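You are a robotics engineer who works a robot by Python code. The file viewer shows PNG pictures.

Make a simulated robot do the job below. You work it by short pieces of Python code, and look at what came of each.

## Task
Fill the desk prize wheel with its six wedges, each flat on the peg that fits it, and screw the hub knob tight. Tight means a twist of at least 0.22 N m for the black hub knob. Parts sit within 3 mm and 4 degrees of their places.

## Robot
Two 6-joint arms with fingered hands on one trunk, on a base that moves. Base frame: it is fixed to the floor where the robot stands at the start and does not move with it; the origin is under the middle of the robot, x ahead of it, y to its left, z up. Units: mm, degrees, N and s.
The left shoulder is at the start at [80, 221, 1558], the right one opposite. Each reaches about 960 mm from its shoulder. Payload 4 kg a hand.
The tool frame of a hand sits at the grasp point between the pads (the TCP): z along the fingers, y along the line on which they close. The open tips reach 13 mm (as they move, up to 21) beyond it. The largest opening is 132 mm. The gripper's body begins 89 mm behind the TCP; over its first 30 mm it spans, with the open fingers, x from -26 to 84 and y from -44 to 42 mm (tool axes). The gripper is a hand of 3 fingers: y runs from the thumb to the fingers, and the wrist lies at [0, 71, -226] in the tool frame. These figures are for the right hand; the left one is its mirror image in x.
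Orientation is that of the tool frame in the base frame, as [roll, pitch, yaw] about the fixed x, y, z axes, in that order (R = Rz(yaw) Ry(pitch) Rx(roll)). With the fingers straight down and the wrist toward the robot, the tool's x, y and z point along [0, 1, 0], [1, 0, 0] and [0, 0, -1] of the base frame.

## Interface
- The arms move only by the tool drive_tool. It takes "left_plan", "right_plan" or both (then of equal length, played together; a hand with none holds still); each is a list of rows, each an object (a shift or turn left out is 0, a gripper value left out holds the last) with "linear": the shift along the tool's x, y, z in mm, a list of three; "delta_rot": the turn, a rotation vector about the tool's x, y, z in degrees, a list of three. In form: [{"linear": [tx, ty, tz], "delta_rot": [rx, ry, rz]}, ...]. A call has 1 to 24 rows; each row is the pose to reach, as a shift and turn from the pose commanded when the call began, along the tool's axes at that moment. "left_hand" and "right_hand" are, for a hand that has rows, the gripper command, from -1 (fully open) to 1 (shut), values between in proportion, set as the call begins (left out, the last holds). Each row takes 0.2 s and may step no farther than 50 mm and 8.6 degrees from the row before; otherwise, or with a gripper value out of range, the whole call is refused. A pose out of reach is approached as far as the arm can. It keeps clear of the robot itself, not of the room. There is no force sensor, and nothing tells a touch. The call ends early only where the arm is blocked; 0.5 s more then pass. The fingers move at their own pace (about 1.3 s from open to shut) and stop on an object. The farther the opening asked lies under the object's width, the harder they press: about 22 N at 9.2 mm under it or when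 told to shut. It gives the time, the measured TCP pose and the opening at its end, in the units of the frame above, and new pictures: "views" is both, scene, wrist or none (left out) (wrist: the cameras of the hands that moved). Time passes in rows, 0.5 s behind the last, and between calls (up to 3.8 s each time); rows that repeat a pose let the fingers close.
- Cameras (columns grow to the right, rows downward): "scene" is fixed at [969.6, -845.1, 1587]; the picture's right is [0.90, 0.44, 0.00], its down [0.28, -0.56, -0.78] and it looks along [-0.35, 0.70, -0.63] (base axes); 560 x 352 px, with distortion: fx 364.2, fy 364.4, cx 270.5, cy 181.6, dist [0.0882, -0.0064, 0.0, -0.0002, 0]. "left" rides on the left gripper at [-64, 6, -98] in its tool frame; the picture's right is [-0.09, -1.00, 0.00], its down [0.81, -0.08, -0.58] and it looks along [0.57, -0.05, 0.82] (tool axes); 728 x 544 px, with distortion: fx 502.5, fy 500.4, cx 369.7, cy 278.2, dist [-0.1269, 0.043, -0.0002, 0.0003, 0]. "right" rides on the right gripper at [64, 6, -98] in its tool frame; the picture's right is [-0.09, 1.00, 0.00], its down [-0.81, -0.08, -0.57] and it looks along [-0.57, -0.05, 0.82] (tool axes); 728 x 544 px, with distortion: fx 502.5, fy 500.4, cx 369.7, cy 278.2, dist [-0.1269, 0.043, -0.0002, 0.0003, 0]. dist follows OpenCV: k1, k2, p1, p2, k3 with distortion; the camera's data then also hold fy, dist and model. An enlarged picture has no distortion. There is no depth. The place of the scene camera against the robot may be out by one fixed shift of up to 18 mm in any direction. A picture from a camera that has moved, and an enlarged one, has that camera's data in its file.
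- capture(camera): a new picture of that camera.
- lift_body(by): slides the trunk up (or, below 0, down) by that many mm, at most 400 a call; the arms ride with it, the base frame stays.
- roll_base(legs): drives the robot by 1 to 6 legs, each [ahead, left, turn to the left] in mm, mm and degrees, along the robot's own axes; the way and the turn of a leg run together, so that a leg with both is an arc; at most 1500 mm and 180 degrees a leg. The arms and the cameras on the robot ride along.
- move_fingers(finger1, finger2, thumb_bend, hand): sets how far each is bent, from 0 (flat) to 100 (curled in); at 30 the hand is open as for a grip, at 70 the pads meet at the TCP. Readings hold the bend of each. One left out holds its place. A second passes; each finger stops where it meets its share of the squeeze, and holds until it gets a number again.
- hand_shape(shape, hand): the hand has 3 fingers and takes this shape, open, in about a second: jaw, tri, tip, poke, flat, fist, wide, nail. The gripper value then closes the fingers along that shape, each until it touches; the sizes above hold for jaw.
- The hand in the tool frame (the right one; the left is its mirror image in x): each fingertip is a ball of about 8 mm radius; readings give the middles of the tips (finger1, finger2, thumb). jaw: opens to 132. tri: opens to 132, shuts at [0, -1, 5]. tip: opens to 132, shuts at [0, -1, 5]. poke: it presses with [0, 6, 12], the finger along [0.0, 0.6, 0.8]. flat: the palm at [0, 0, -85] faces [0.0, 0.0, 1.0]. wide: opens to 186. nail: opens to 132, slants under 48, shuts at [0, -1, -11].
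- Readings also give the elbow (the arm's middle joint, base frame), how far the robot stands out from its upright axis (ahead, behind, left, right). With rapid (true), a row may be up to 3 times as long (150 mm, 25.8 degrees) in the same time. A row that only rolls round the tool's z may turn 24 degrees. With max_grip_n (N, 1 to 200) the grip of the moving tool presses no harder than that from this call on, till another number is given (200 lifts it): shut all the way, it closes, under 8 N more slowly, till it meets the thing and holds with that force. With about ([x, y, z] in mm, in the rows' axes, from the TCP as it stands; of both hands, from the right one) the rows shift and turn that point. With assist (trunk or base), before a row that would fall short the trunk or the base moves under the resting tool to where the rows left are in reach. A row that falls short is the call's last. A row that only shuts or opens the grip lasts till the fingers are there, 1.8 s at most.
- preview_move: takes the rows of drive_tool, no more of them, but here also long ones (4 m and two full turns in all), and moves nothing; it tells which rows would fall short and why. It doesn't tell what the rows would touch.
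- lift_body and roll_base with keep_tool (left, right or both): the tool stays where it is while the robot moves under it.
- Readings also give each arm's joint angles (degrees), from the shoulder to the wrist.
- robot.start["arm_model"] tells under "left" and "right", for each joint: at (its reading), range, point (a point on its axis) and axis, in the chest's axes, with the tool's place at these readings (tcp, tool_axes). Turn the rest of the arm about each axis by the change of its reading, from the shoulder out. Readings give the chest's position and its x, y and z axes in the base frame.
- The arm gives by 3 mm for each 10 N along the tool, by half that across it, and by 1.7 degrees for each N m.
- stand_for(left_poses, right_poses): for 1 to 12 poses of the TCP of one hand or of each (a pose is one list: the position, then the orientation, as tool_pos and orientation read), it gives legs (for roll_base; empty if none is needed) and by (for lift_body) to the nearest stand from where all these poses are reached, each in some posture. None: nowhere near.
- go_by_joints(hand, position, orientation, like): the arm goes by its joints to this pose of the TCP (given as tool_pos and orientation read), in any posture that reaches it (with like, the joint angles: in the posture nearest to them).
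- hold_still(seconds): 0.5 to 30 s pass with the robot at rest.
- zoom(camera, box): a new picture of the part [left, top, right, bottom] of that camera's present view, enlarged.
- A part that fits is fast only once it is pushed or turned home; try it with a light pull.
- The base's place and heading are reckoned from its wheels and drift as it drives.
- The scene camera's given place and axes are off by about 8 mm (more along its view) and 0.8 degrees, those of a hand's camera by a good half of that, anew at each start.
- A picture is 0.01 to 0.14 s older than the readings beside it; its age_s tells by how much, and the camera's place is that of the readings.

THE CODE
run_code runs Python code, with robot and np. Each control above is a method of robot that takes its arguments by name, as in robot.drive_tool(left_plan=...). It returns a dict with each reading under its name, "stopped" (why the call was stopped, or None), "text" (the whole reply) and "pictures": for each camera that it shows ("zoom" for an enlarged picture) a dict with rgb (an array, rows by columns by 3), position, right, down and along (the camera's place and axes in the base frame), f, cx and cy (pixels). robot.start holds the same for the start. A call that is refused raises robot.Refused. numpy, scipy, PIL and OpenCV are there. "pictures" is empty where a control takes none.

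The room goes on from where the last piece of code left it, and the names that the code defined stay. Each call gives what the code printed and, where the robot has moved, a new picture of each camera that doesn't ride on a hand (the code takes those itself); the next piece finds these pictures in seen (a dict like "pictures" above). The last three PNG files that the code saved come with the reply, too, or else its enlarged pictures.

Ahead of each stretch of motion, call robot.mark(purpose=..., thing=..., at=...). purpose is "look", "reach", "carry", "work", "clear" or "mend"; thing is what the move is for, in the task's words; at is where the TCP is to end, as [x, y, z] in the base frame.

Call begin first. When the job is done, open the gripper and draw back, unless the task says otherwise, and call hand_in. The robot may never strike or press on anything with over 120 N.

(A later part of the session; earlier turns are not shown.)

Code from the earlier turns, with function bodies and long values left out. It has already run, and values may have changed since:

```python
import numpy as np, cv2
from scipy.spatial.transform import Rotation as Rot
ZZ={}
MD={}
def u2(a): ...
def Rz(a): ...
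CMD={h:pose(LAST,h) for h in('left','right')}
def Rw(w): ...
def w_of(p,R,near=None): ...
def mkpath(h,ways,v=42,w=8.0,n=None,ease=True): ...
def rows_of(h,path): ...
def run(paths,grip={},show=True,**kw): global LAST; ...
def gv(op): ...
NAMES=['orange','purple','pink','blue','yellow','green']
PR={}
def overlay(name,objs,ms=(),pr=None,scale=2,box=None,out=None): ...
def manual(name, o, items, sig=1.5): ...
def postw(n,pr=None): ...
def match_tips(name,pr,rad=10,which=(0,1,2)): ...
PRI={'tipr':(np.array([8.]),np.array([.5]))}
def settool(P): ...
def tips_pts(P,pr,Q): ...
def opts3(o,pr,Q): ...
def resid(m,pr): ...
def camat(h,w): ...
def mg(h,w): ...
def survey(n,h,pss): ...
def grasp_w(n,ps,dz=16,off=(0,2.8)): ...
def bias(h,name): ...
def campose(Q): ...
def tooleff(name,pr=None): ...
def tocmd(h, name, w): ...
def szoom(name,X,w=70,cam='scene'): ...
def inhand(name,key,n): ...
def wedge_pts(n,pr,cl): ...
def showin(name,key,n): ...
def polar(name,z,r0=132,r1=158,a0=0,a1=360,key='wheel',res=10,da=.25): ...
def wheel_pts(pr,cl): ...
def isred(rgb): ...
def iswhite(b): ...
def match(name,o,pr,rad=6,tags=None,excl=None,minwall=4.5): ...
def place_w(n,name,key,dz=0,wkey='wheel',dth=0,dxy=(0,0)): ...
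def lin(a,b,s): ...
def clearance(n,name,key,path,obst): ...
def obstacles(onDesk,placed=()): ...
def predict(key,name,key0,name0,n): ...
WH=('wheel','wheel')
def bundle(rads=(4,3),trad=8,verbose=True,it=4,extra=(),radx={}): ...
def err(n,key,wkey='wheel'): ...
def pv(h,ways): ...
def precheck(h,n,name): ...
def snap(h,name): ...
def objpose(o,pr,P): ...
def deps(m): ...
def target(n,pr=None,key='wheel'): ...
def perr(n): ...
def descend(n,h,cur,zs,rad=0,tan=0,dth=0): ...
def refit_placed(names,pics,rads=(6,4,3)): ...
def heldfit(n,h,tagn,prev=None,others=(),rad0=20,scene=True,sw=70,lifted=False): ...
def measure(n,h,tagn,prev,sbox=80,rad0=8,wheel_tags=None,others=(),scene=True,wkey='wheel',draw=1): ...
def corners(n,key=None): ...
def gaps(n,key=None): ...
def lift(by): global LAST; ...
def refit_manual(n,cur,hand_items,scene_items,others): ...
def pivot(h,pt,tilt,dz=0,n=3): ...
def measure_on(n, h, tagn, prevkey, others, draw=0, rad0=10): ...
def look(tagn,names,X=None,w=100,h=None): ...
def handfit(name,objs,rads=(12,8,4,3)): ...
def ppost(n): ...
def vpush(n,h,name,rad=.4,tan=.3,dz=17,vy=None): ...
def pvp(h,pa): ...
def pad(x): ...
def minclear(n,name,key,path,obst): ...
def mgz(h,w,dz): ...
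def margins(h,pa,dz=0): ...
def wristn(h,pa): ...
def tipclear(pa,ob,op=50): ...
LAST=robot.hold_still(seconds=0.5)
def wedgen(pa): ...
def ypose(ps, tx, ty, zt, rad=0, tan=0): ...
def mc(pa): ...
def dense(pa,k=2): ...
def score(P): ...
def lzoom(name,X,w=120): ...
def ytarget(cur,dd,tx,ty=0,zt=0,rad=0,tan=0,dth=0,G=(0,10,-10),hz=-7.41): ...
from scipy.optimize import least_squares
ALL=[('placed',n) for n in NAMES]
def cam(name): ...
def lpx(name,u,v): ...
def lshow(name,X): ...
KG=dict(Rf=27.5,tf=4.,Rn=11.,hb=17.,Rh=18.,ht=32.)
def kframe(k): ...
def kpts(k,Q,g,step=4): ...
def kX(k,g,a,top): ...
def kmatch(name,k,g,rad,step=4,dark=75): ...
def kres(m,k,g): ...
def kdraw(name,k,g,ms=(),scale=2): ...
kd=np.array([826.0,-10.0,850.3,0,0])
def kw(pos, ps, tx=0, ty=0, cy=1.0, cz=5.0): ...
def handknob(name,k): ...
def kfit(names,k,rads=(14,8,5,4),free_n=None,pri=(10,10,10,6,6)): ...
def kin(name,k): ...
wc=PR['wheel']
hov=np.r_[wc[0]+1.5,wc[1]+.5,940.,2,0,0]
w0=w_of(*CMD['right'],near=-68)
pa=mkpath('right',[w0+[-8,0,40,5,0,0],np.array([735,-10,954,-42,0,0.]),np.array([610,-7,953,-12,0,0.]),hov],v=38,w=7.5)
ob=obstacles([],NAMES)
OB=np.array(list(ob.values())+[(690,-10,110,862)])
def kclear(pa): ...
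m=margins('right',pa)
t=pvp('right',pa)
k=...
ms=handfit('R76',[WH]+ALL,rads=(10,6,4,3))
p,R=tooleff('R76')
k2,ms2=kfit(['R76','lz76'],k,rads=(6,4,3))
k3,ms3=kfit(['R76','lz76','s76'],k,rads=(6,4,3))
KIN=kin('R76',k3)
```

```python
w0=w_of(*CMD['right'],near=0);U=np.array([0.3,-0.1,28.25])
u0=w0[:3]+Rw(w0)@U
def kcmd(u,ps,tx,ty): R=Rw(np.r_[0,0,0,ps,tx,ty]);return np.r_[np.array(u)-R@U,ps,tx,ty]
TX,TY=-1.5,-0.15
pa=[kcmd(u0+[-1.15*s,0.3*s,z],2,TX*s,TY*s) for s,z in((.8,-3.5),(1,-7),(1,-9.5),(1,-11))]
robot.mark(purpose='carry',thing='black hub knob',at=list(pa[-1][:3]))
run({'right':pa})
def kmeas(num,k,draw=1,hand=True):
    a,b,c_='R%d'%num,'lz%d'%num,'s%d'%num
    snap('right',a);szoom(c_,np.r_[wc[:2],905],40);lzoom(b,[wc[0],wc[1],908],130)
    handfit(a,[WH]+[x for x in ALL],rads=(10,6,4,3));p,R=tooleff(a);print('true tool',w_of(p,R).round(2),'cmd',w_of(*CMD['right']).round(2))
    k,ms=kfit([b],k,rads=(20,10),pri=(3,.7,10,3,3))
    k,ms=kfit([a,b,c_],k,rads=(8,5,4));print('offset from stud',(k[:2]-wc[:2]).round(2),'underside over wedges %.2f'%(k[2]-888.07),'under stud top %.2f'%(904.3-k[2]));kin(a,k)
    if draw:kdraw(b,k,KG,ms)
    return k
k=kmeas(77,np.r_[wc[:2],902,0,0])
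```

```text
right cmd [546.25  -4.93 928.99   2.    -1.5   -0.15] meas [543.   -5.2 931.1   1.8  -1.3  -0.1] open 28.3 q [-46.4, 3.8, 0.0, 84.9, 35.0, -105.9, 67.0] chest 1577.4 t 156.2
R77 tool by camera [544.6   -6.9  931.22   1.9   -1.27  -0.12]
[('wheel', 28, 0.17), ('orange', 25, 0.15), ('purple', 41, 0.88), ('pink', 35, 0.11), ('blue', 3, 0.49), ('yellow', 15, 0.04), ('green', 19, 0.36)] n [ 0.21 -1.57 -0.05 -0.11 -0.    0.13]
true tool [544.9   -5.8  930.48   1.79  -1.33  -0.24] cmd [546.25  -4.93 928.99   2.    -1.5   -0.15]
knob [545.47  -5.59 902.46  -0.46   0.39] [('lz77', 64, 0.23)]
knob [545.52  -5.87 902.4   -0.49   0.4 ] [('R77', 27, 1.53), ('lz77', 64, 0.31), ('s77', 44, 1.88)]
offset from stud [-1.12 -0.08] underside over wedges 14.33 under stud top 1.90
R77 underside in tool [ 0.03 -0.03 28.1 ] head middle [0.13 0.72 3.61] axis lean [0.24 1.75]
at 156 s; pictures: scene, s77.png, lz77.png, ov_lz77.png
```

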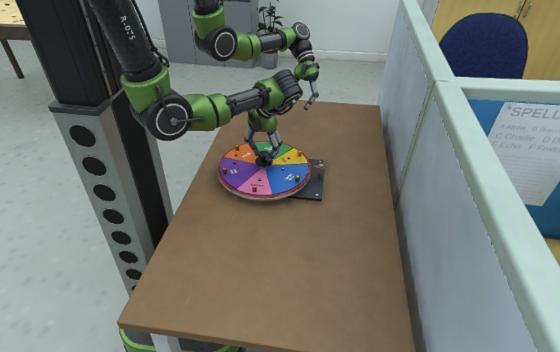

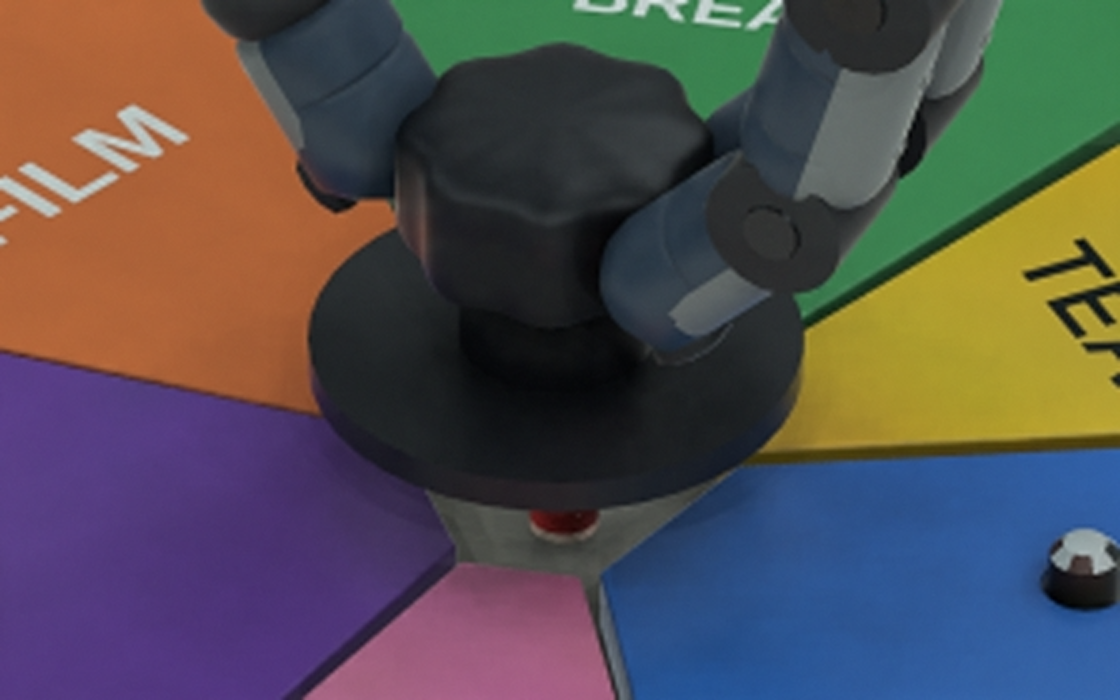

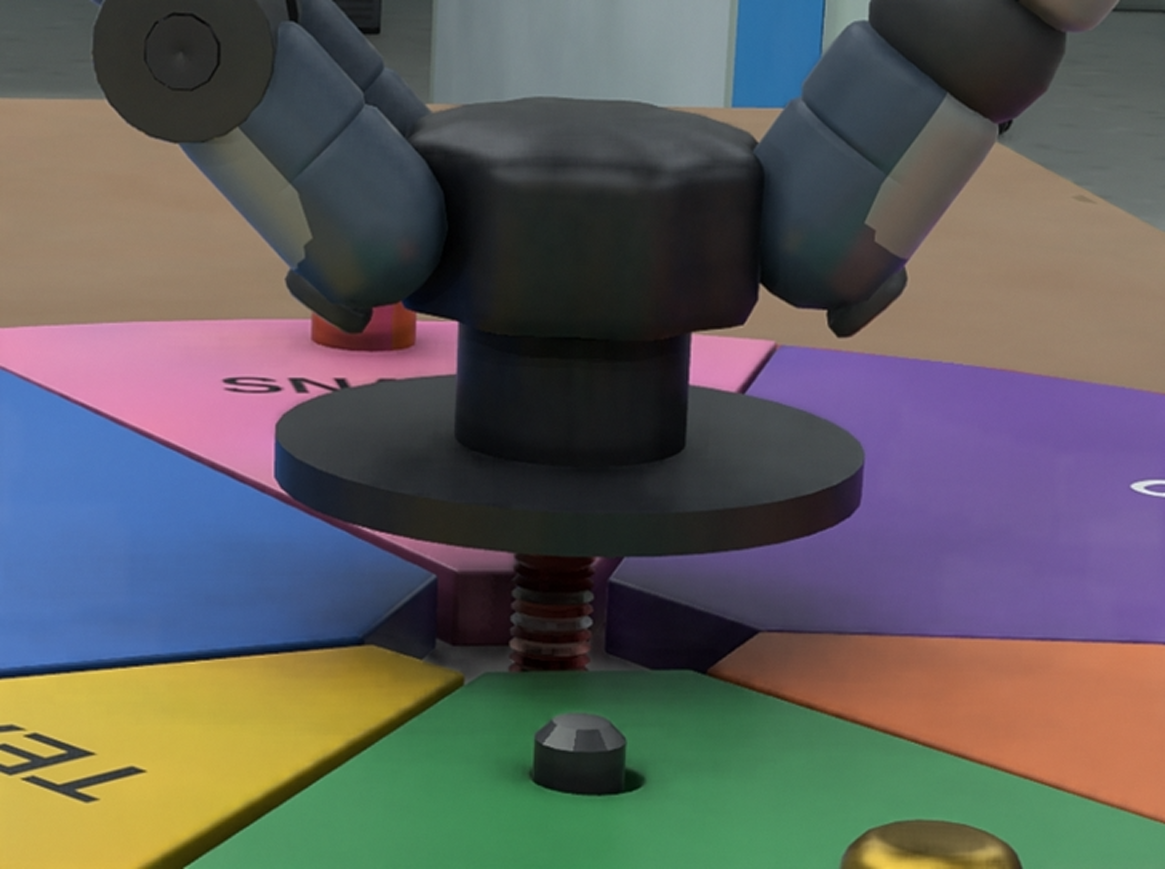

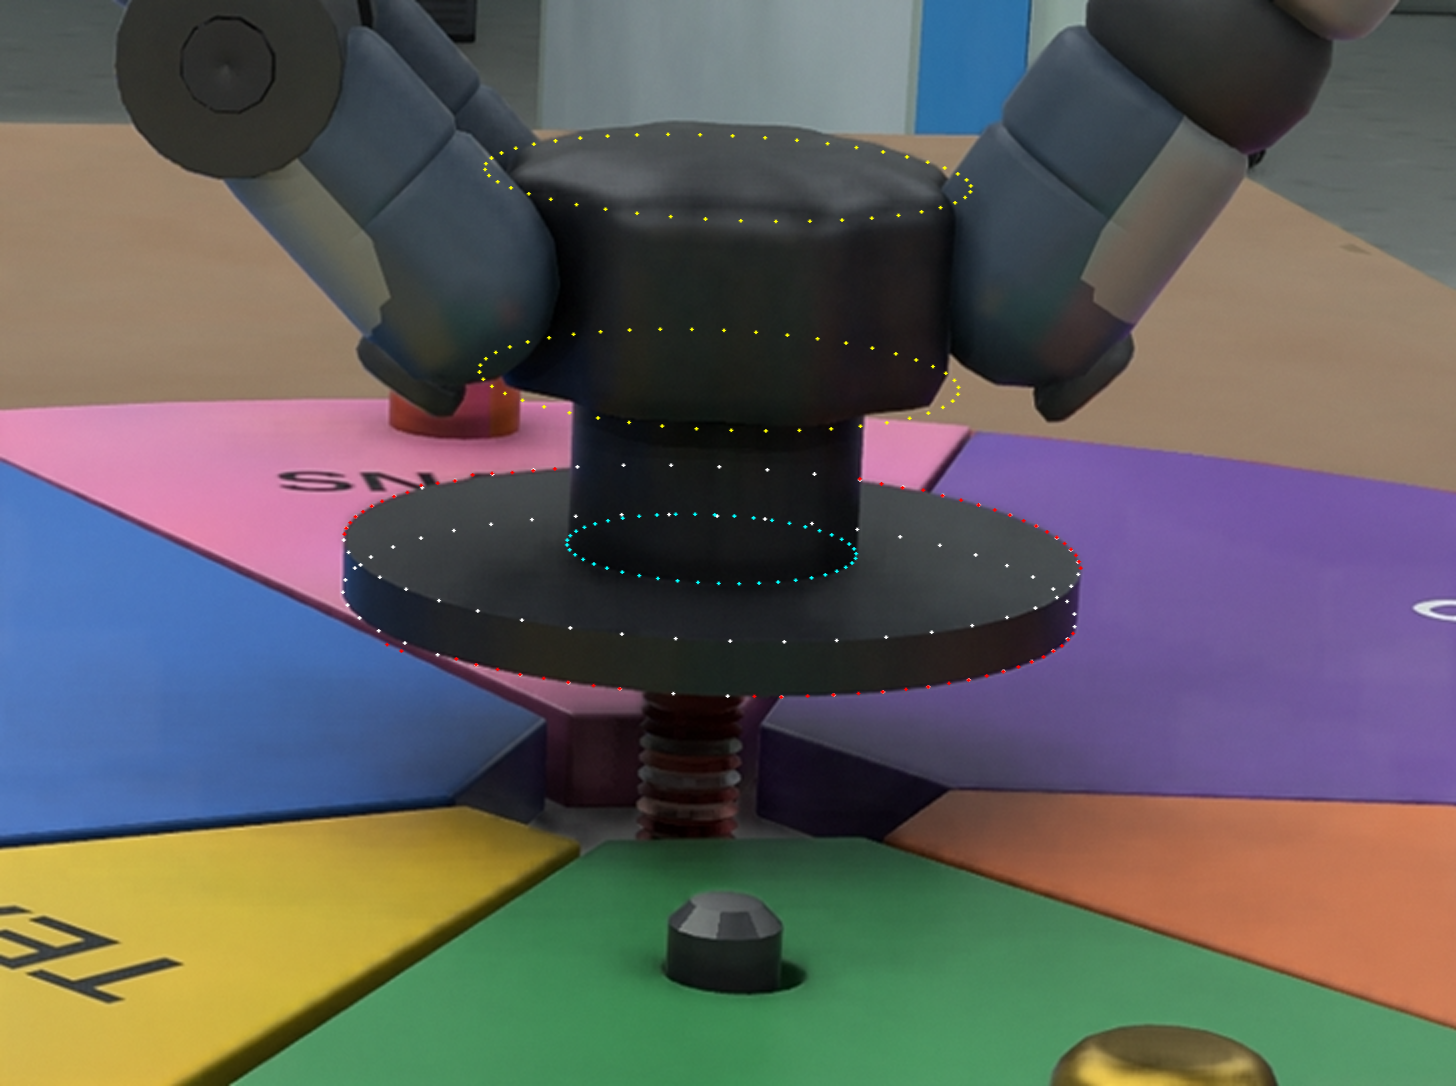

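```python
w0=w_of(*CMD['right'],near=0);u0=w0[:3]+Rw(w0)@U
pa=[kcmd(u0+[0.6*s,0,z],2,TX,TY) for s,z in((1,-1.2),(1,-3),(1,-4.5))]
run({'right':pa})
k=kmeas(78,np.r_[wc[:2],899.5,0,0],draw=0)
```

```text
right cmd [546.85  -4.93 924.49   2.    -1.5   -0.15] meas [543.8  -5.7 926.2   1.8  -1.3  -0.1] open 28.3 q [-46.3, 3.9, 0.0, 83.9, 34.9, -105.2, 66.3] chest 1577.4 t 157.1
R78 tool by camera [545.04  -5.67 926.81   1.94  -1.15  -0.1 ]
[('wheel', 29, 0.15), ('orange', 24, 0.22), ('purple', 42, 1.01), ('pink', 38, 0.08), ('blue', 2, 0.19), ('yellow', 15, 0.08), ('green', 18, 0.26)] n [-0.02 -0.76  1.25 -0.04  0.08  0.17]
true tool [545.23  -5.85 925.39   1.84  -1.3   -0.15] cmd [546.85  -4.93 924.49   2.    -1.5   -0.15]
knob [545.8   -5.8  897.08  -0.14   0.43] [('lz78', 45, 0.42)]
knob [545.82  -5.75 897.07  -0.03   0.53] [('R78', 27, 2.32), ('lz78', 42, 0.23), ('s78', 43, 1.98)]
offset from stud [-0.83  0.03] underside over wedges 9.00 under stud top 7.23
R78 underside in tool [ 0.15 -0.06 28.33] head middle [0.09 0.73 3.84] axis lean [-0.14  1.84]
at 157 s; pictures: scene, R78.png, s78.png, lz78.png
```

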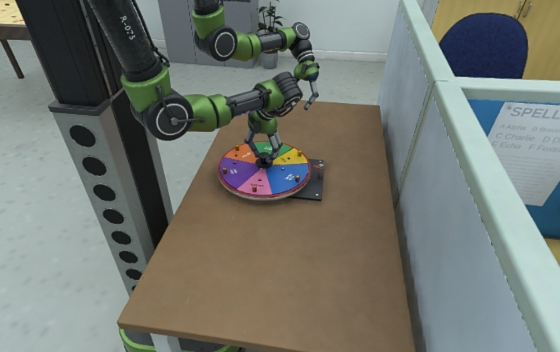

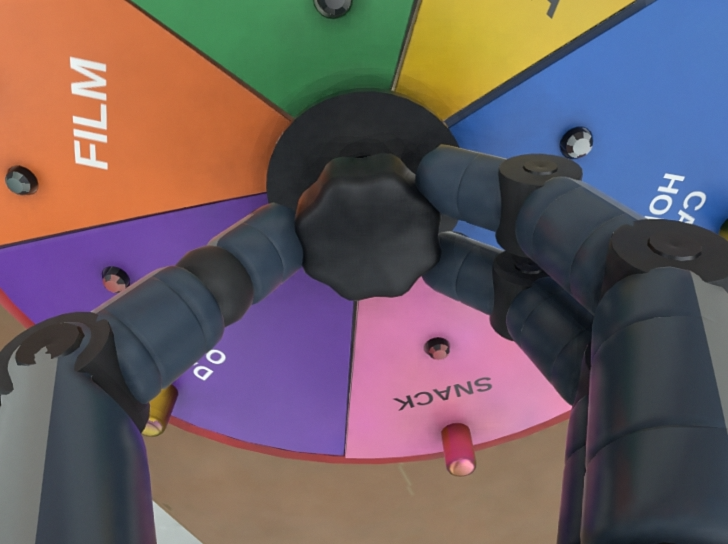

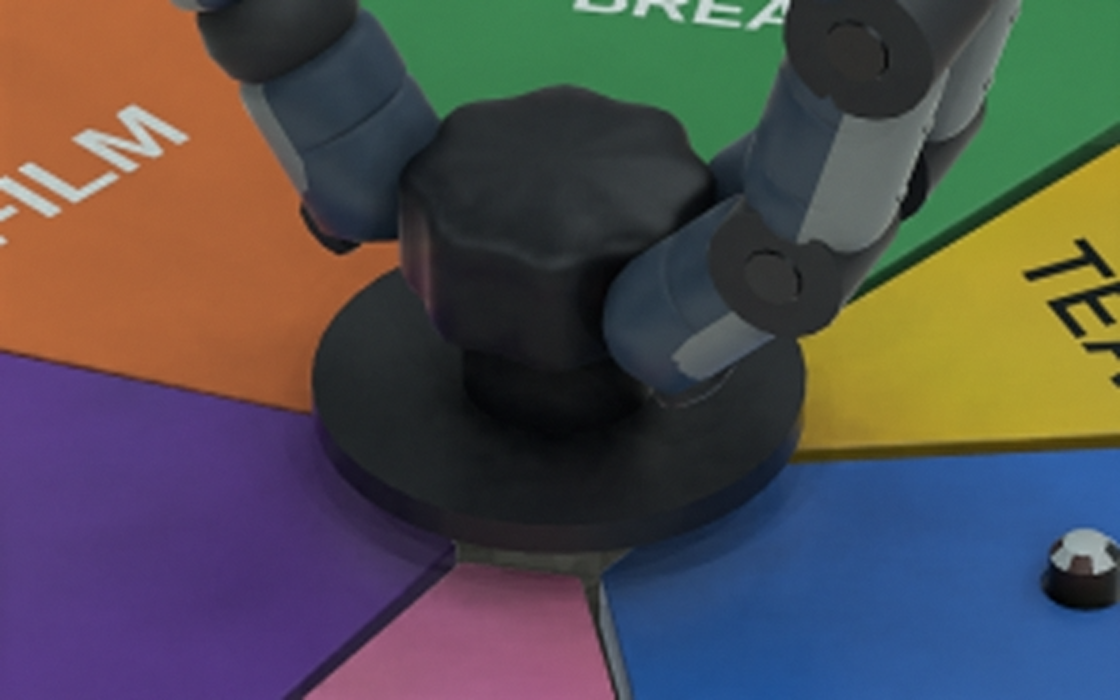

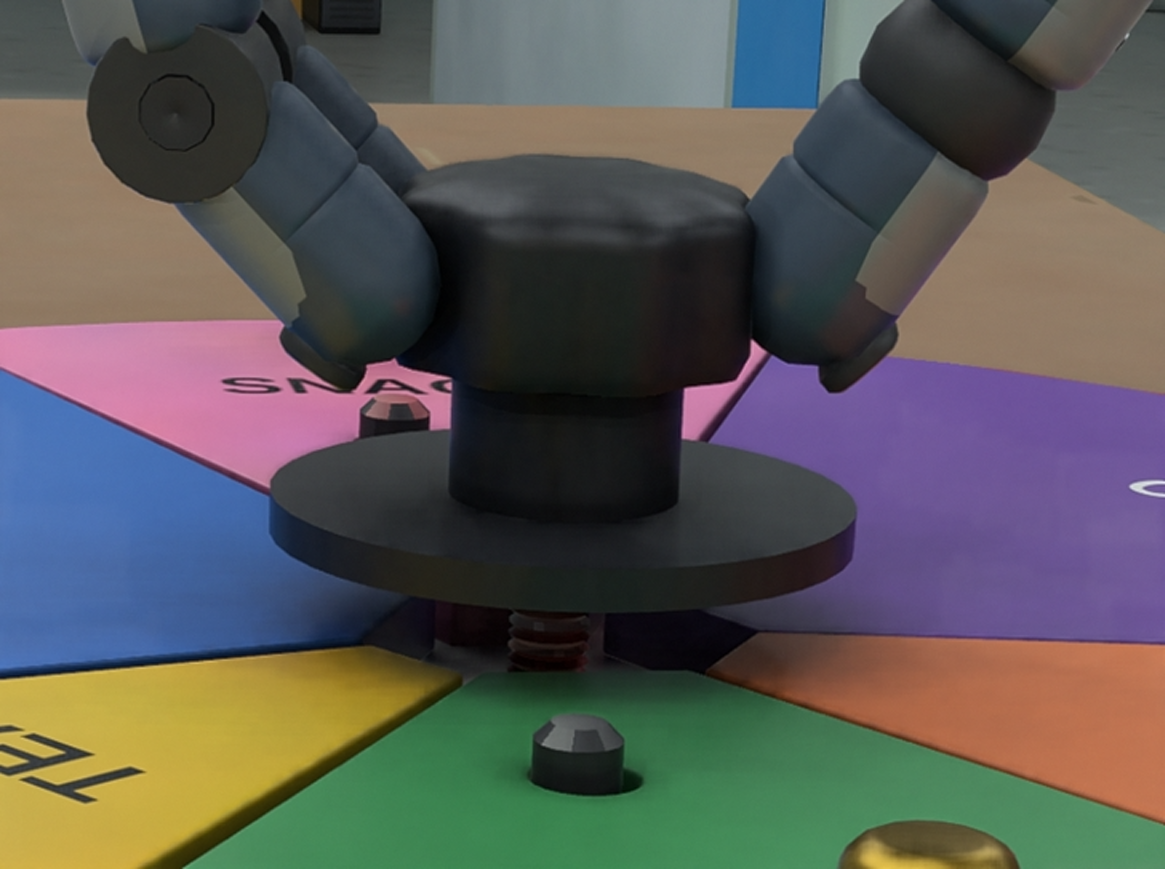

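```python
w0=w_of(*CMD['right'],near=0);u0=w0[:3]+Rw(w0)@U
pa=[kcmd(u0+[0.7*s,0,z],2,TX-.3*s,TY) for s,z in((.7,-2),(1,-4.5),(1,-6.3),(1,-7.3))]
run({'right':pa})
k=kmeas(79,np.r_[wc[:2],892,0,0],draw=0)
```

```text
right cmd [547.4   -4.94 917.19   2.    -1.8   -0.15] meas [546.1  -4.9 922.1   2.   -1.8   0.1] open 29.6 q [-46.4, 3.9, 0.0, 83.1, 34.5, -104.2, 65.8] chest 1577.4 t 158.3
R79 tool by camera [545.26  -7.3  921.52   1.87  -1.68   0.04]
[('wheel', 28, 0.16), ('orange', 24, 0.4), ('purple', 44, 0.47), ('pink', 37, 0.14), ('blue', 0, None), ('yellow', 15, 0.12), ('green', 19, 0.42)] n [ 0.31 -1.67  0.25 -0.09  0.    0.14]
true tool [545.69  -6.26 920.47   1.75  -1.75  -0.06] cmd [547.4   -4.94 917.19   2.    -1.8   -0.15]
knob [546.86  -4.05 892.89  -2.74   0.52] [('lz79', 46, 2.72)]
knob [546.54  -6.12 893.01  -0.56  -0.04] [('R79', 25, 3.08), ('lz79', 44, 0.67), ('s79', 42, 1.06)]
offset from stud [-0.11 -0.34] underside over wedges 4.94 under stud top 11.29
R79 underside in tool [ 0.14  0.01 27.47] head middle [0.36 0.75 2.98] axis lean [0.5  1.72]
at 158 s; pictures: scene, R79.png, s79.png, lz79.png
```

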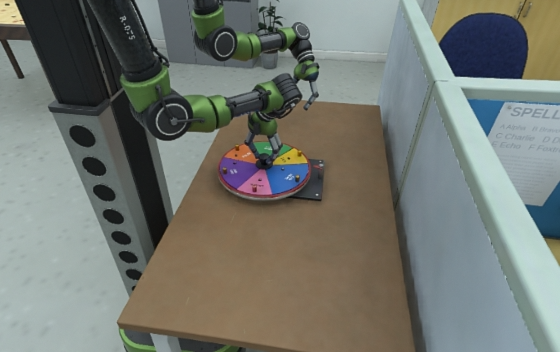

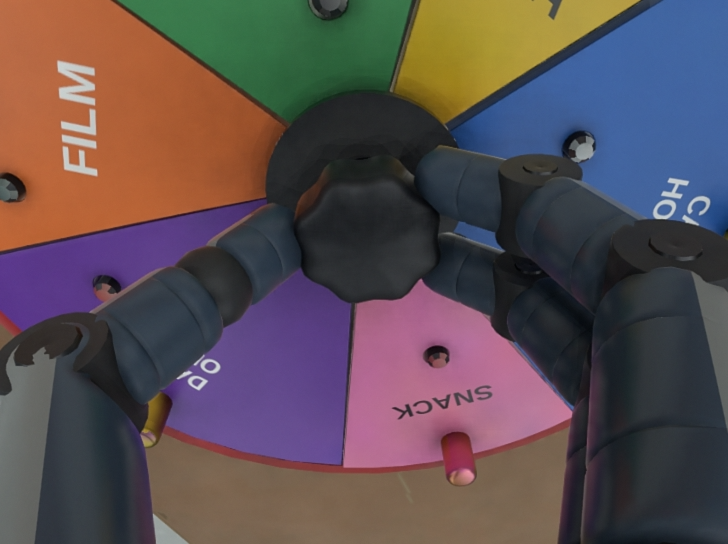

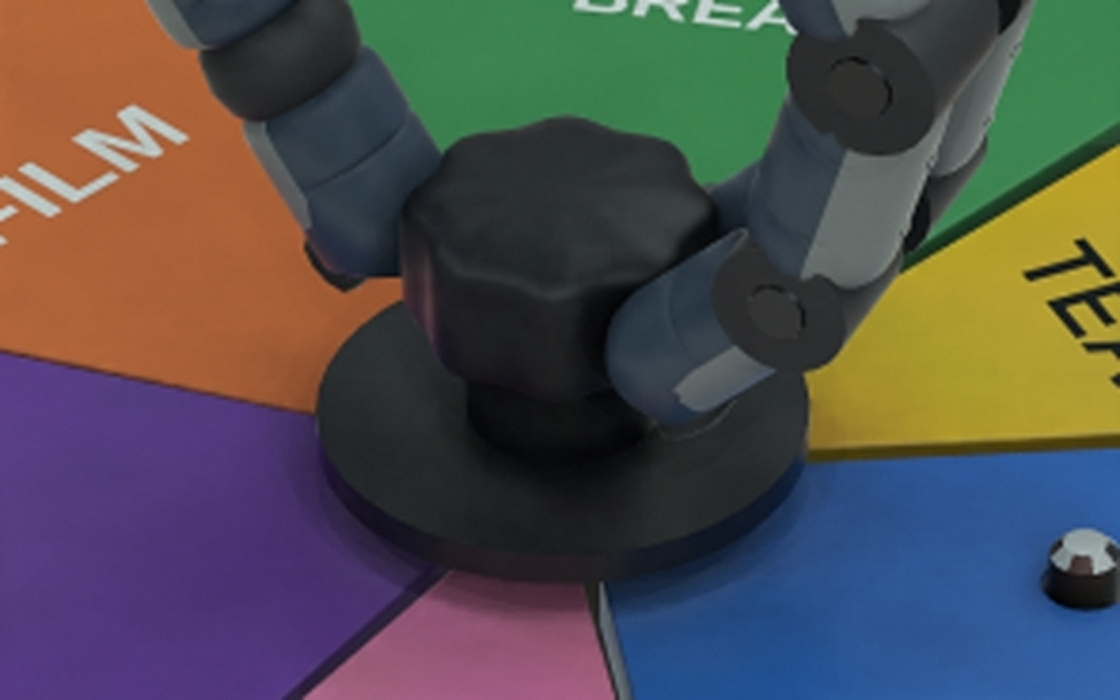

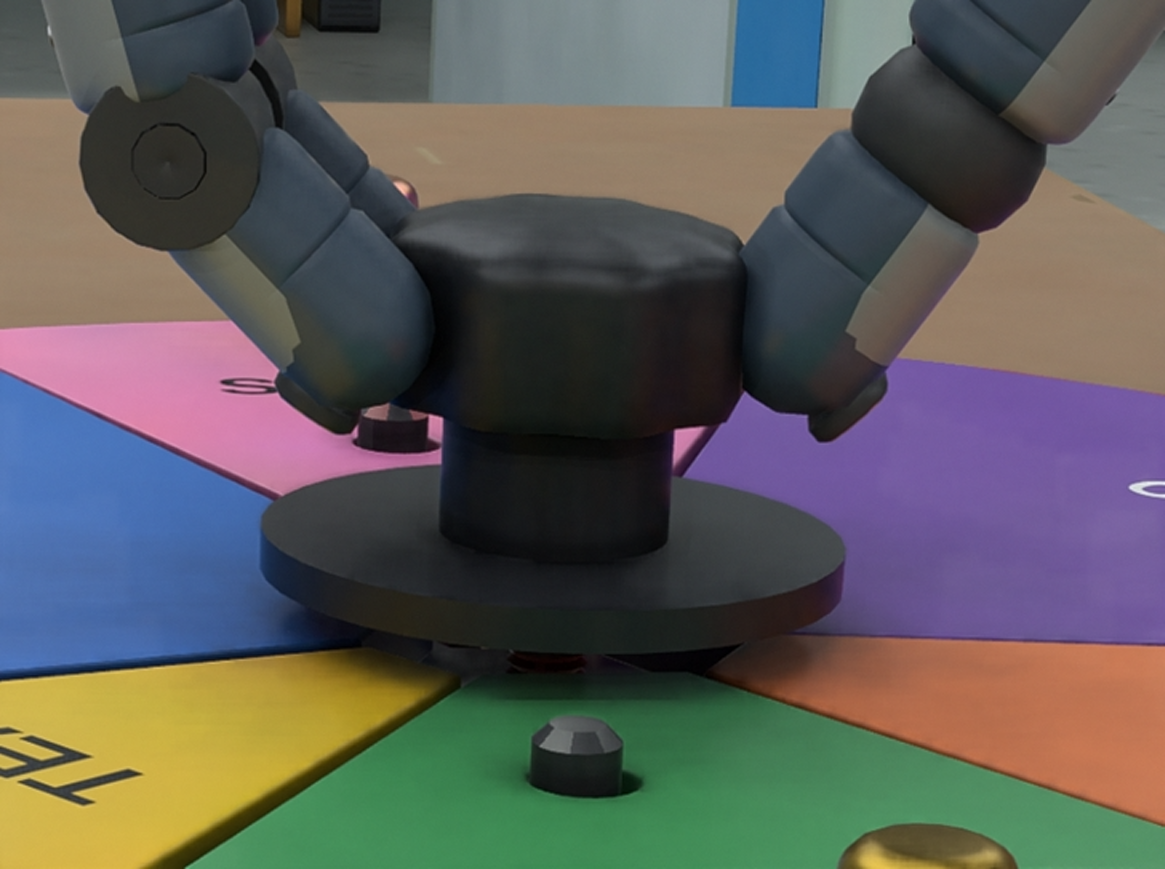

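```python
def kz(name,z0):
    z=z0
    for rad in (16,8,4):
        kk=np.r_[wc[:2],z,0,0];m=kmatch(name,kk,KG,rad,step=3);sel=m['top']>0
        m={a:(b[sel] if isinstance(b,np.ndarray) else b) for a,b in m.items()}
        r=least_squares(lambda p:np.r_[kres(m,np.r_[p[0],wc[1],p[1],0,0],KG)*min(4/rad,1),(p[0]-wc[0])/.5],[wc[0],z],loss='cauchy');z=r.x[1]
    print(name,'n',len(m['a']),'x off %.2f'%(r.x[0]-wc[0]),'underside over wedges %.2f'%(z-888.07));return z,m
for nm,z in(('lz77',902.4),('lz78',897),('lz79',893)):kz(nm,z)
w0=w_of(*CMD['right'],near=0);u0=w0[:3]+Rw(w0)@U;print(u0);TX=-1.8
ps=np.r_[-3,np.linspace(-11.3,-86,10),-92]
pa=[kcmd(u0+[0,0,0.6-0.5*(2-p)/94],p,TX,TY) for p in ps];t=pvp('right',pa);print(t,margins('right',pa))
if 'every row' in t:
    robot.mark(purpose='work',thing='black hub knob',at=list(pa[-1][:3]))
    run({'right':pa});print(LAST['right_fingertips'])
    snap('right','R80');szoom('s80',np.r_[wc[:2],900],60);lzoom('lz80',[wc[0],wc[1],908],130);z,m=kz('lz80',892.7)
    handfit('R80',[WH]+ALL,rads=(10,6,4,3));print(w_of(*tooleff('R80')))
```

```text
lz77 n 22 x off -1.66 underside over wedges 14.47
lz78 n 23 x off -1.44 underside over wedges 8.97
lz79 n 46 x off -0.03 underside over wedges 5.20
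[548.18  -4.69 888.95]
every row is in reach [13.9 18.3 23.1 28.  33.1 38.3 43.5 48.6 45.3 35.6 24.7 16.2]
right cmd [547.99  -3.89 917.29 -92.    -1.8   -0.15] meas [548.1  -4.4 921.7 -92.   -1.9   0.1] open 29.6 q [-51.9, -9.1, 0.0, 96.9, 14.2, -51.8, 156.6] chest 1577.3 t 161.3
[[12.5, 21.1, 5.3], [-12.3, 21.1, 4.9], [0.8, -21.5, 3.3]]
R80 tool by camera [546.89  -4.21 921.77 -92.08  -1.83   0.08]
lz80 n 47 x off -0.28 underside over wedges 4.79
[('wheel', 26, 0.15), ('orange', 3, 0.1), ('purple', 32, 0.18), ('pink', 23, 0.06), ('blue', 19, 0.14), ('yellow', 19, 0.08), ('green', 49, 0.23)] n [ 0.44 -0.12  1.35 -0.02  0.1  -0.05]
[546.1   -4.8  920.63 -91.99  -1.88   0.06]
at 161 s; pictures: scene, R80.png, s80.png, lz80.png
```

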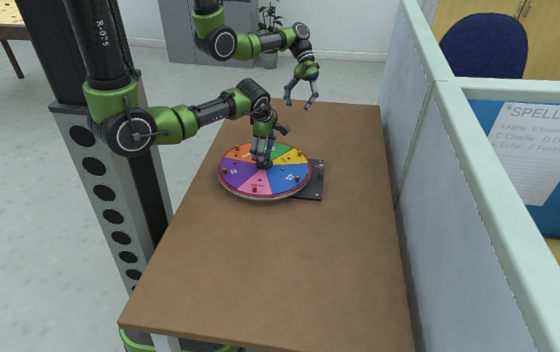

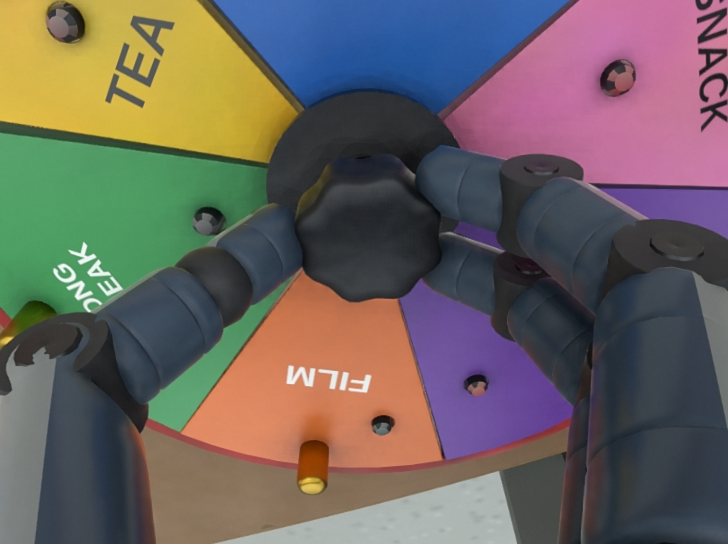

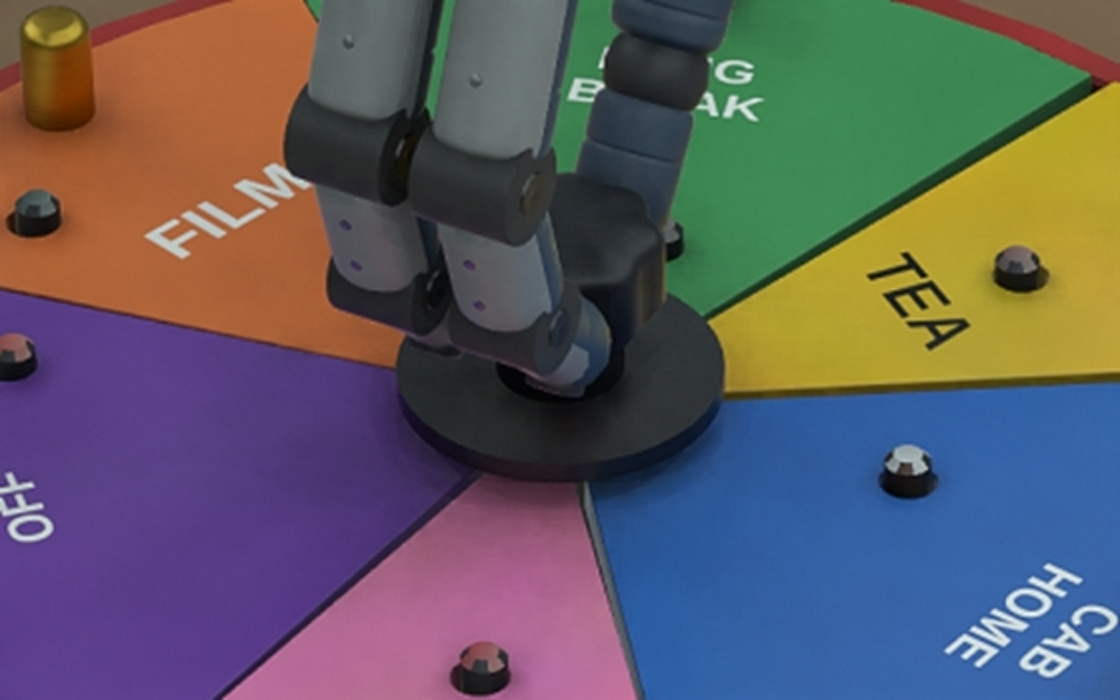

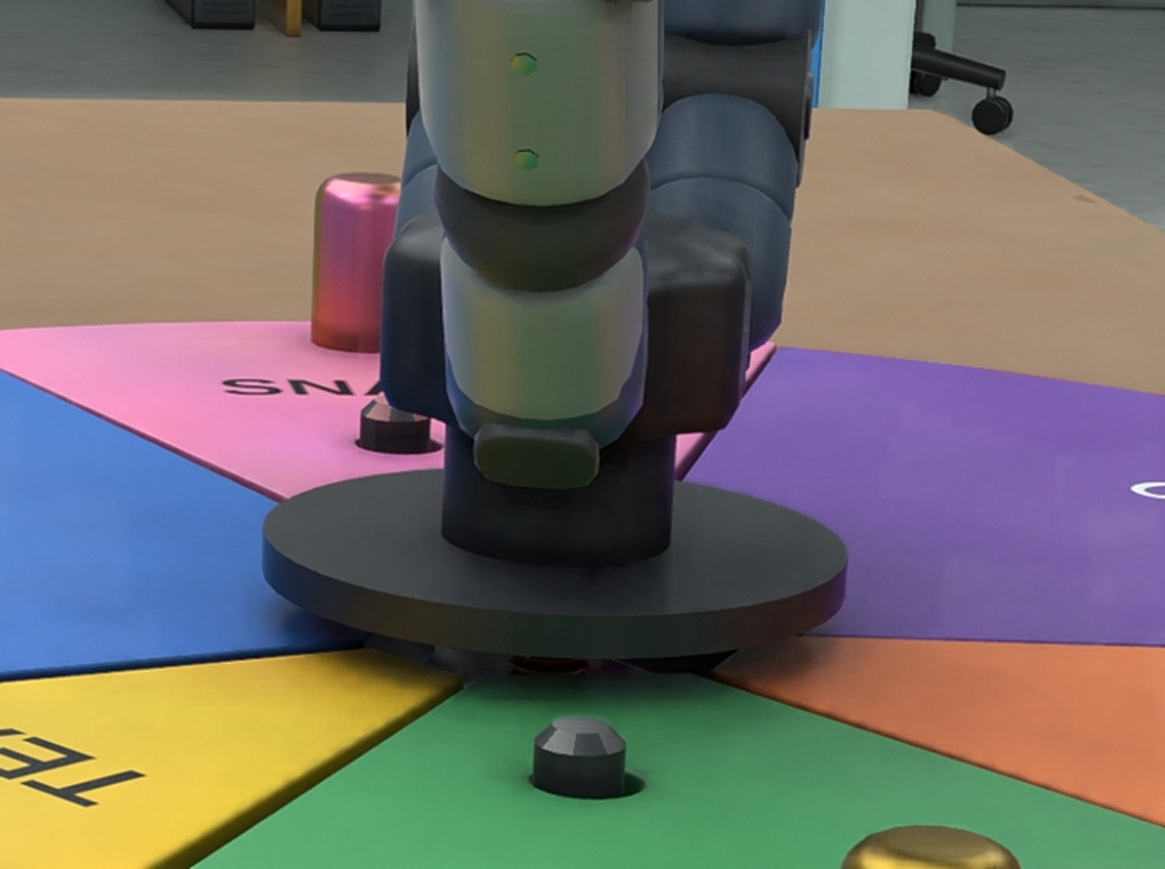

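```python
def lshift(name,ref='lzref'):
    A=ZZ[ref]['rgb'][::-1,::-1].astype(np.float32);B=ZZ[name]['rgb'][::-1,::-1].astype(np.float32)
    box=(slice(425,525),slice(250,470));a=cv2.cvtColor(A[box],cv2.COLOR_RGB2GRAY);b=cv2.cvtColor(B[box],cv2.COLOR_RGB2GRAY)
    M=np.eye(2,3,dtype=np.float32);_,M=cv2.findTransformECC(a[15:80,60:170],b[15:80,60:170],M,cv2.MOTION_TRANSLATION,(3,100,1e-6),None,3)
    return M[:,2]
ZZ['lzref']=ZZ['lz77']
print('peg predicted',lshow('lz77',[np.r_[wc[:2]+Rz(target('green')[1])[:2,:2]@PR['h_green'],wc[2]+13.2]]))
for nm in('lz76','lz77','lz78','lz79','lz80'):print(nm,lshift(nm) if nm!='lz76' else None,ZZ[nm]['f'])
sh=np.array(LAST['chest position'])+np.array(LAST['chest axes']).T@MD['right']['pt'][1];print('shoulder',sh,'trunk',LAST['trunk travel left (down, up)'],LAST['robot x, y, heading'])
back=-u2(17.9)
for d in (0,30,60,90):
  for up in (0,8):
    for tx in (-2,-6,-10,-14,-17):
        out=[]
        for zb in (893,888):
            ms_=[mgz('right',kw([*(wc[:2]-d*back),zb],p,tx,cy=0,cz=4.3),up) for p in range(-90,241,10)]
            out.append(None if any(m is None for m,q in ms_) else (min(m for m,q in ms_),min(q[2] for m,q in ms_)))
        print(d,up,tx,out)
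```

```text
peg predicted [[577.89 720.91]]
lz76 None 2747.8
lz77 [0. 0.] 2755.3
lz78 [-1.    0.31] 2755.3
lz79 [-1.75  1.67] 2755.3
lz80 [-0.09  2.58] 2755.3
shoulder [ 431.93 -369.32 1577.72] trunk [-829.0, 11.0] [286.7, -180.8, 17.9]
0 0 -2 [(-8.2, np.float64(75.0)), (-7.3, np.float64(74.0))]
0 0 -6 [(-5.6, np.float64(79.0)), (-4.8, np.float64(78.0))]
0 0 -10 [(-2.7, np.float64(83.0)), (-1.9, np.float64(82.0))]
0 0 -14 [(0.5, np.float64(86.0)), (1.4, np.float64(85.0))]
0 0 -17 [(3.2, np.float64(88.0)), (4.1, np.float64(87.0))]
0 8 -2 [(-6.7, np.float64(73.0)), (-5.8, np.float64(72.0))]
0 8 -6 [(-4.2, np.float64(77.0)), (-3.3, np.float64(76.0))]
0 8 -10 [(-1.3, np.float64(81.0)), (-0.5, np.float64(80.0))]
0 8 -14 [(1.9, np.float64(85.0)), (2.8, np.float64(84.0))]
0 8 -17 [(4.6, np.float64(87.0)), (5.4, np.float64(86.0))]
30 0 -2 [(-7.1, np.float64(70.0)), (-6.2, np.float64(69.0))]
30 0 -6 [(-4.8, np.float64(75.0)), (-3.9, np.float64(74.0))]
30 0 -10 [(-2.1, np.float64(79.0)), (-1.2, np.float64(78.0))]
30 0 -14 [(1.0, np.float64(83.0)), (1.9, np.float64(82.0))]
30 0 -17 [(2.0, np.float64(85.0)), (2.0, np.float64(84.0))]
30 8 -2 [(-5.7, np.float64(69.0)), (-4.7, np.float64(67.0))]
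30 8 -6 [(-3.4, np.float64(73.0)), (-2.4, np.float64(72.0))]
30 8 -10 [(-0.7, np.float64(77.0)), (0.2, np.float64(76.0))]
30 8 -14 [(2.4, np.float64(81.0)), (2.7, np.float64(80.0))]
30 8 -17 [(2.1, np.float64(84.0)), (2.1, np.float64(83.0))]
60 0 -2 [(-5.7, np.float64(66.0)), (-4.7, np.float64(64.0))]
60 0 -6 [(-3.6, np.float64(71.0)), (-2.6, np.float64(69.0))]
60 0 -10 [(-1.1, np.float64(75.0)), (-0.5, np.float64(74.0))]
60 0 -14 [(-1.1, np.float64(79.0)), (-1.1, np.float64(78.0))]
60 0 -17 [(-1.5, np.float64(81.0)), (-1.5, np.float64(80.0))]
60 8 -2 [(-4.1, np.float64(64.0)), (-3.1, np.float64(62.0))]
60 8 -6 [(-2.1, np.float64(69.0)), (-1.1, np.float64(68.0))]
60 8 -10 [(-0.5, np.float64(73.0)), (-0.4, np.float64(72.0))]
60 8 -14 [(-1.1, np.float64(77.0)), (-1.0, np.float64(76.0))]
60 8 -17 [(-1.4, np.float64(80.0)), (-1.4, np.float64(79.0))]
90 0 -2 [(-3.8, np.float64(60.0)), (-3.4, np.float64(58.0))]
90 0 -6 [(-3.9, np.float64(65.0)), (-3.8, np.float64(64.0))]
90 0 -10 [(-4.2, np.float64(70.0)), (-4.2, np.float64(69.0))]
90 0 -14 [(-4.5, np.float64(74.0)), (-4.5, np.float64(73.0))]
90 0 -17 [(-4.7, np.float64(77.0)), (-4.7, np.float64(76.0))]
90 8 -2 [(-3.4, np.float64(58.0)), (-3.3, np.float64(56.0))]
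90 8 -6 [(-3.8, np.float64(63.0)), (-3.8, np.float64(62.0))]
90 8 -10 [(-4.2, np.float64(68.0)), (-4.1, np.float64(67.0))]
90 8 -14 [(-4.5, np.float64(73.0)), (-4.4, np.float64(72.0))]
90 8 -17 [(-4.7, np.float64(76.0)), (-4.6, np.float64(74.0))]
at 161 s; pictures: none, as the robot has not moved
```

```python
AX=np.array([548.2,-4.7]);ZB=892.9;TS=-16.
def spose(ps,zb,tx=TS,dz=0,off=(0,0)): return kw([AX[0]+off[0],AX[1]+off[1],zb-1.2+dz],ps,tx,cy=0,cz=4.2)
def eased(a,b,N,e=(.35,.7)):
    w=np.ones(N);w[:len(e)]=e;w[N-len(e):]=e[::-1];return a+(b-a)*np.cumsum(w)/w.sum()
def windback(zb,p1=240,N=17):
    w0=w_of(*CMD['right'],near=-92);p0=w0[3];ps=eased(p0,p1,N);out=[w0+[0,0,1.0,0,0,0],w0+[0,0,2.5,0,0,0]]
    for p in ps:
        tx=np.interp(p,[p0,p0+100,120,170,p1],[w0[4],-17.5,-17.5,TS,TS]);dz=np.interp(p,[p0,p0+30,p1-40,p1],[2.5,3.5,3.5,0])
        out.append(spose(p,zb,tx,dz))
    return out
pa=windback(ZB);print(margins('right',pa));print(robot.preview_move(right_plan=rows_of('right',pa))['text'][:400])
print(np.round([np.degrees(Rot.from_matrix(Rw(a).T@Rw(b)).magnitude()) for a,b in zip(pa[:-1],pa[1:])],1))
print(rows_of('right',pa)[-3:])
st=[spose(p,ZB-1.25*(240-p)/360) for p in eased(240,-95,24)];print(margins('right',st))
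for x in st[::3]:print(x.round(1),mgz('right',x,0)[1])
```

```text
[16.1 16.  25.6 41.9 38.4 27.9 19.5 12.6  6.8  3.6  3.9  7.5 13.5 21.1
 29.8 38.2 30.7 14.3  5.9]
right hand would fall short: row 12, 13, 14, 15, 16, 17, 18, 19 (row 12: joint 6 at its end (1 is at the shoulder); short by 1.0 mm and 150.0 degrees; another posture of the arm reaches the last pose; with assist the robot looks for a place from which the rows are in reach)
right fingertips at the last pose, as now bent (base frame): [[546.0, -28.0, 923.0], [526.0, -16.0, 923.0], [557.0, 14.0, 913
[ 0.   7.8 15.6 22.3 22.3 22.3 22.1 22.  22.  22.  22.  22.  22.  22.
 22.  22.  15.4  7.7]
[{'linear': [1.1305791257738431, 0.22977642799820172, -4.965651538747548], 'delta_rot': [-13.177956957026062, -7.7835892602995695, 50.6114306918962]}, {'linear': [0.9087946616954125, -0.025416210143962052, -3.6257322878048583], 'delta_rot': [-13.690133816277088, -5.392066768710888, 35.37317447235977]}, {'linear': [0.7785745332736668, -0.12851445357176328, -2.9549521604475175], 'delta_rot': [-13.879090013305918, -4.196820027413536, 27.752737129298673]}]
[11.7 23.2 39.  38.3 32.6 26.5 20.4 14.8  9.8  6.   3.5  2.6  3.5  6.
  9.8 14.8 20.5 26.5 32.6 38.4 39.2 23.4 11.9  6. ]
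[548.9  -3.8 920.2 234.7 -16.    0. ] [ -55.   -0.   89.   -8.  -66. -160.]
[549.3  -4.4 920.1 193.8 -16.    0. ] [ -55.    0.   88.  -21.  -77. -118.]
[549.2  -5.3 919.9 148.3 -16.    0. ] [-55.   1.  88. -23. -95. -76.]
[548.5  -5.8 919.8 102.8 -16.    0. ] [ -55.    1.   87.  -12. -109.  -32.]
[547.6  -5.7 919.6  57.3 -16.    0. ] [ -54.    1.   87.    7. -112.   16.]
[547.1  -4.9 919.4  11.9 -16.    0. ] [ -54.    1.   87.   21. -100.   62.]
[547.2  -4.1 919.3 -33.6 -16.    0. ] [-54.   0.  88.  23. -82. 103.]
[548.   -3.6 919.1 -79.1 -16.    0. ] [-54.  -0.  88.  12. -68. 149.]
at 161 s; pictures: scene
```

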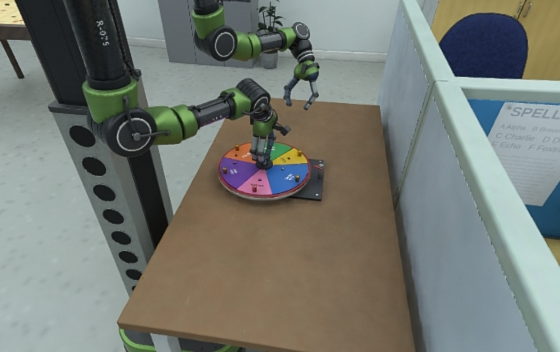

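```python
def rows_of(h,path):
    p0,R0=CMD[h];rows=[];prev=np.zeros(3)
    for x in path:
        rv=Rot.from_matrix(R0.T@Rw(x)).as_rotvec(degrees=True);n_=np.linalg.norm(rv)
        if n_>1e-6:
            alt=rv*(1-360/n_)
            if np.linalg.norm(alt-prev)<np.linalg.norm(rv-prev):rv=alt
        prev=rv;rows.append(dict(linear=[float(a) for a in R0.T@(x[:3]-p0)],delta_rot=[float(a) for a in rv]))
    return rows
rr=rows_of('right',pa);print(np.round([r['delta_rot'] for r in rr],1))
print(robot.preview_move(right_plan=rr)['text'][:500])
```

```text
[[   0.     0.     0. ]
 [   0.     0.     0. ]
 [  -1.2    0.5   -7.7]
 [  -3.6    1.6  -23. ]
 [  -6.8    4.3  -44.9]
 [  -9.4    8.4  -66.6]
 [ -11.2   13.8  -88.2]
 [ -10.6   18.8 -109.7]
 [  -8.1   22.4 -131.4]
 [  -4.9   26.1 -153. ]
 [  -0.9   29.7 -174.5]
 [   4.3   33.3 -196. ]
 [  10.8   36.3 -217.3]
 [  18.7   38.4 -238.6]
 [  29.4   40.3 -259.4]
 [  46.7   43.1 -278.6]
 [  76.5   45.2 -294. ]
 [ 115.    45.3 -297. ]
 [ 145.7   44.1 -291.3]]
every row is in reach
right fingertips at the last pose, as now bent (base frame): [[546.0, -28.0, 923.0], [526.0, -16.0, 923.0], [557.0, 14.0, 913.0]]
at 161 s; pictures: scene
```

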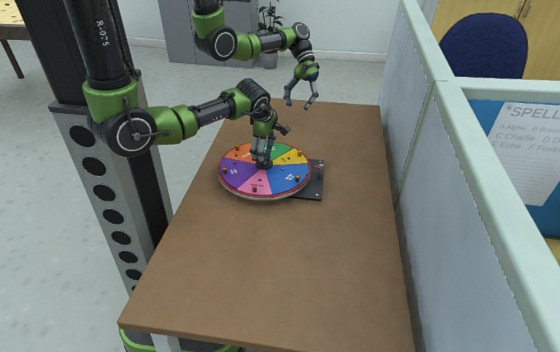

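```python
robot.mark(purpose='reach',thing='black hub knob',at=list(pa[-1][:3]))
try:
    run({'right':pa},grip={'right':gv(50)},rapid=True)
except robot.Refused as e:
    print('refused',e)
else:
    print(LAST['right_fingertips'])
    snap('right','R81');szoom('s81',np.r_[wc[:2],900],60);lzoom('lz81',[wc[0],wc[1],908],130);z,m=kz('lz81',892.7);print(lshift('lz81'))
    handfit('R81',[WH]+ALL,rads=(10,6,4,3));p,R=tooleff('R81');print(w_of(p,R));kin('R81',np.r_[wc[:2],892.9,0,0])
```

```text
right cmd [ 548.78   -3.7   920.24 -120.    -16.      0.  ] meas [ 547.6    -4.3   921.7  -120.14  -15.9     0.3 ] open 50.6 q [-55.4, -1.0, 0.0, 90.1, -6.3, -65.7, -165.3] chest 1576.7 t 166.5
[[11.7, 33.1, 4.7], [-12.5, 33.0, 5.4], [0.0, -34.0, 3.8]]
R81 tool by camera [ 546.41   -5.1   921.24 -120.31  -15.89    0.43]
lz81 n 29 x off -0.13 underside over wedges 4.97
[-1.33  0.59]
[('wheel', 31, 0.13), ('orange', 9, 0.11), ('purple', 39, 0.65), ('pink', 23, 0.11), ('blue', 21, 0.2), ('yellow', 14, 0.03), ('green', 45, 0.27)] n [ 0.28  0.81  1.13  0.01  0.06 -0.  ]
[ 545.06   -4.79  920.85 -120.27  -15.94    0.42]
R81 underside in tool [ 1.66 -7.63 26.91] head middle [ 1.84 -0.9   3.35] axis lean [ 0.42 15.74]
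at 166 s; pictures: scene, R81.png, s81.png, lz81.png
```

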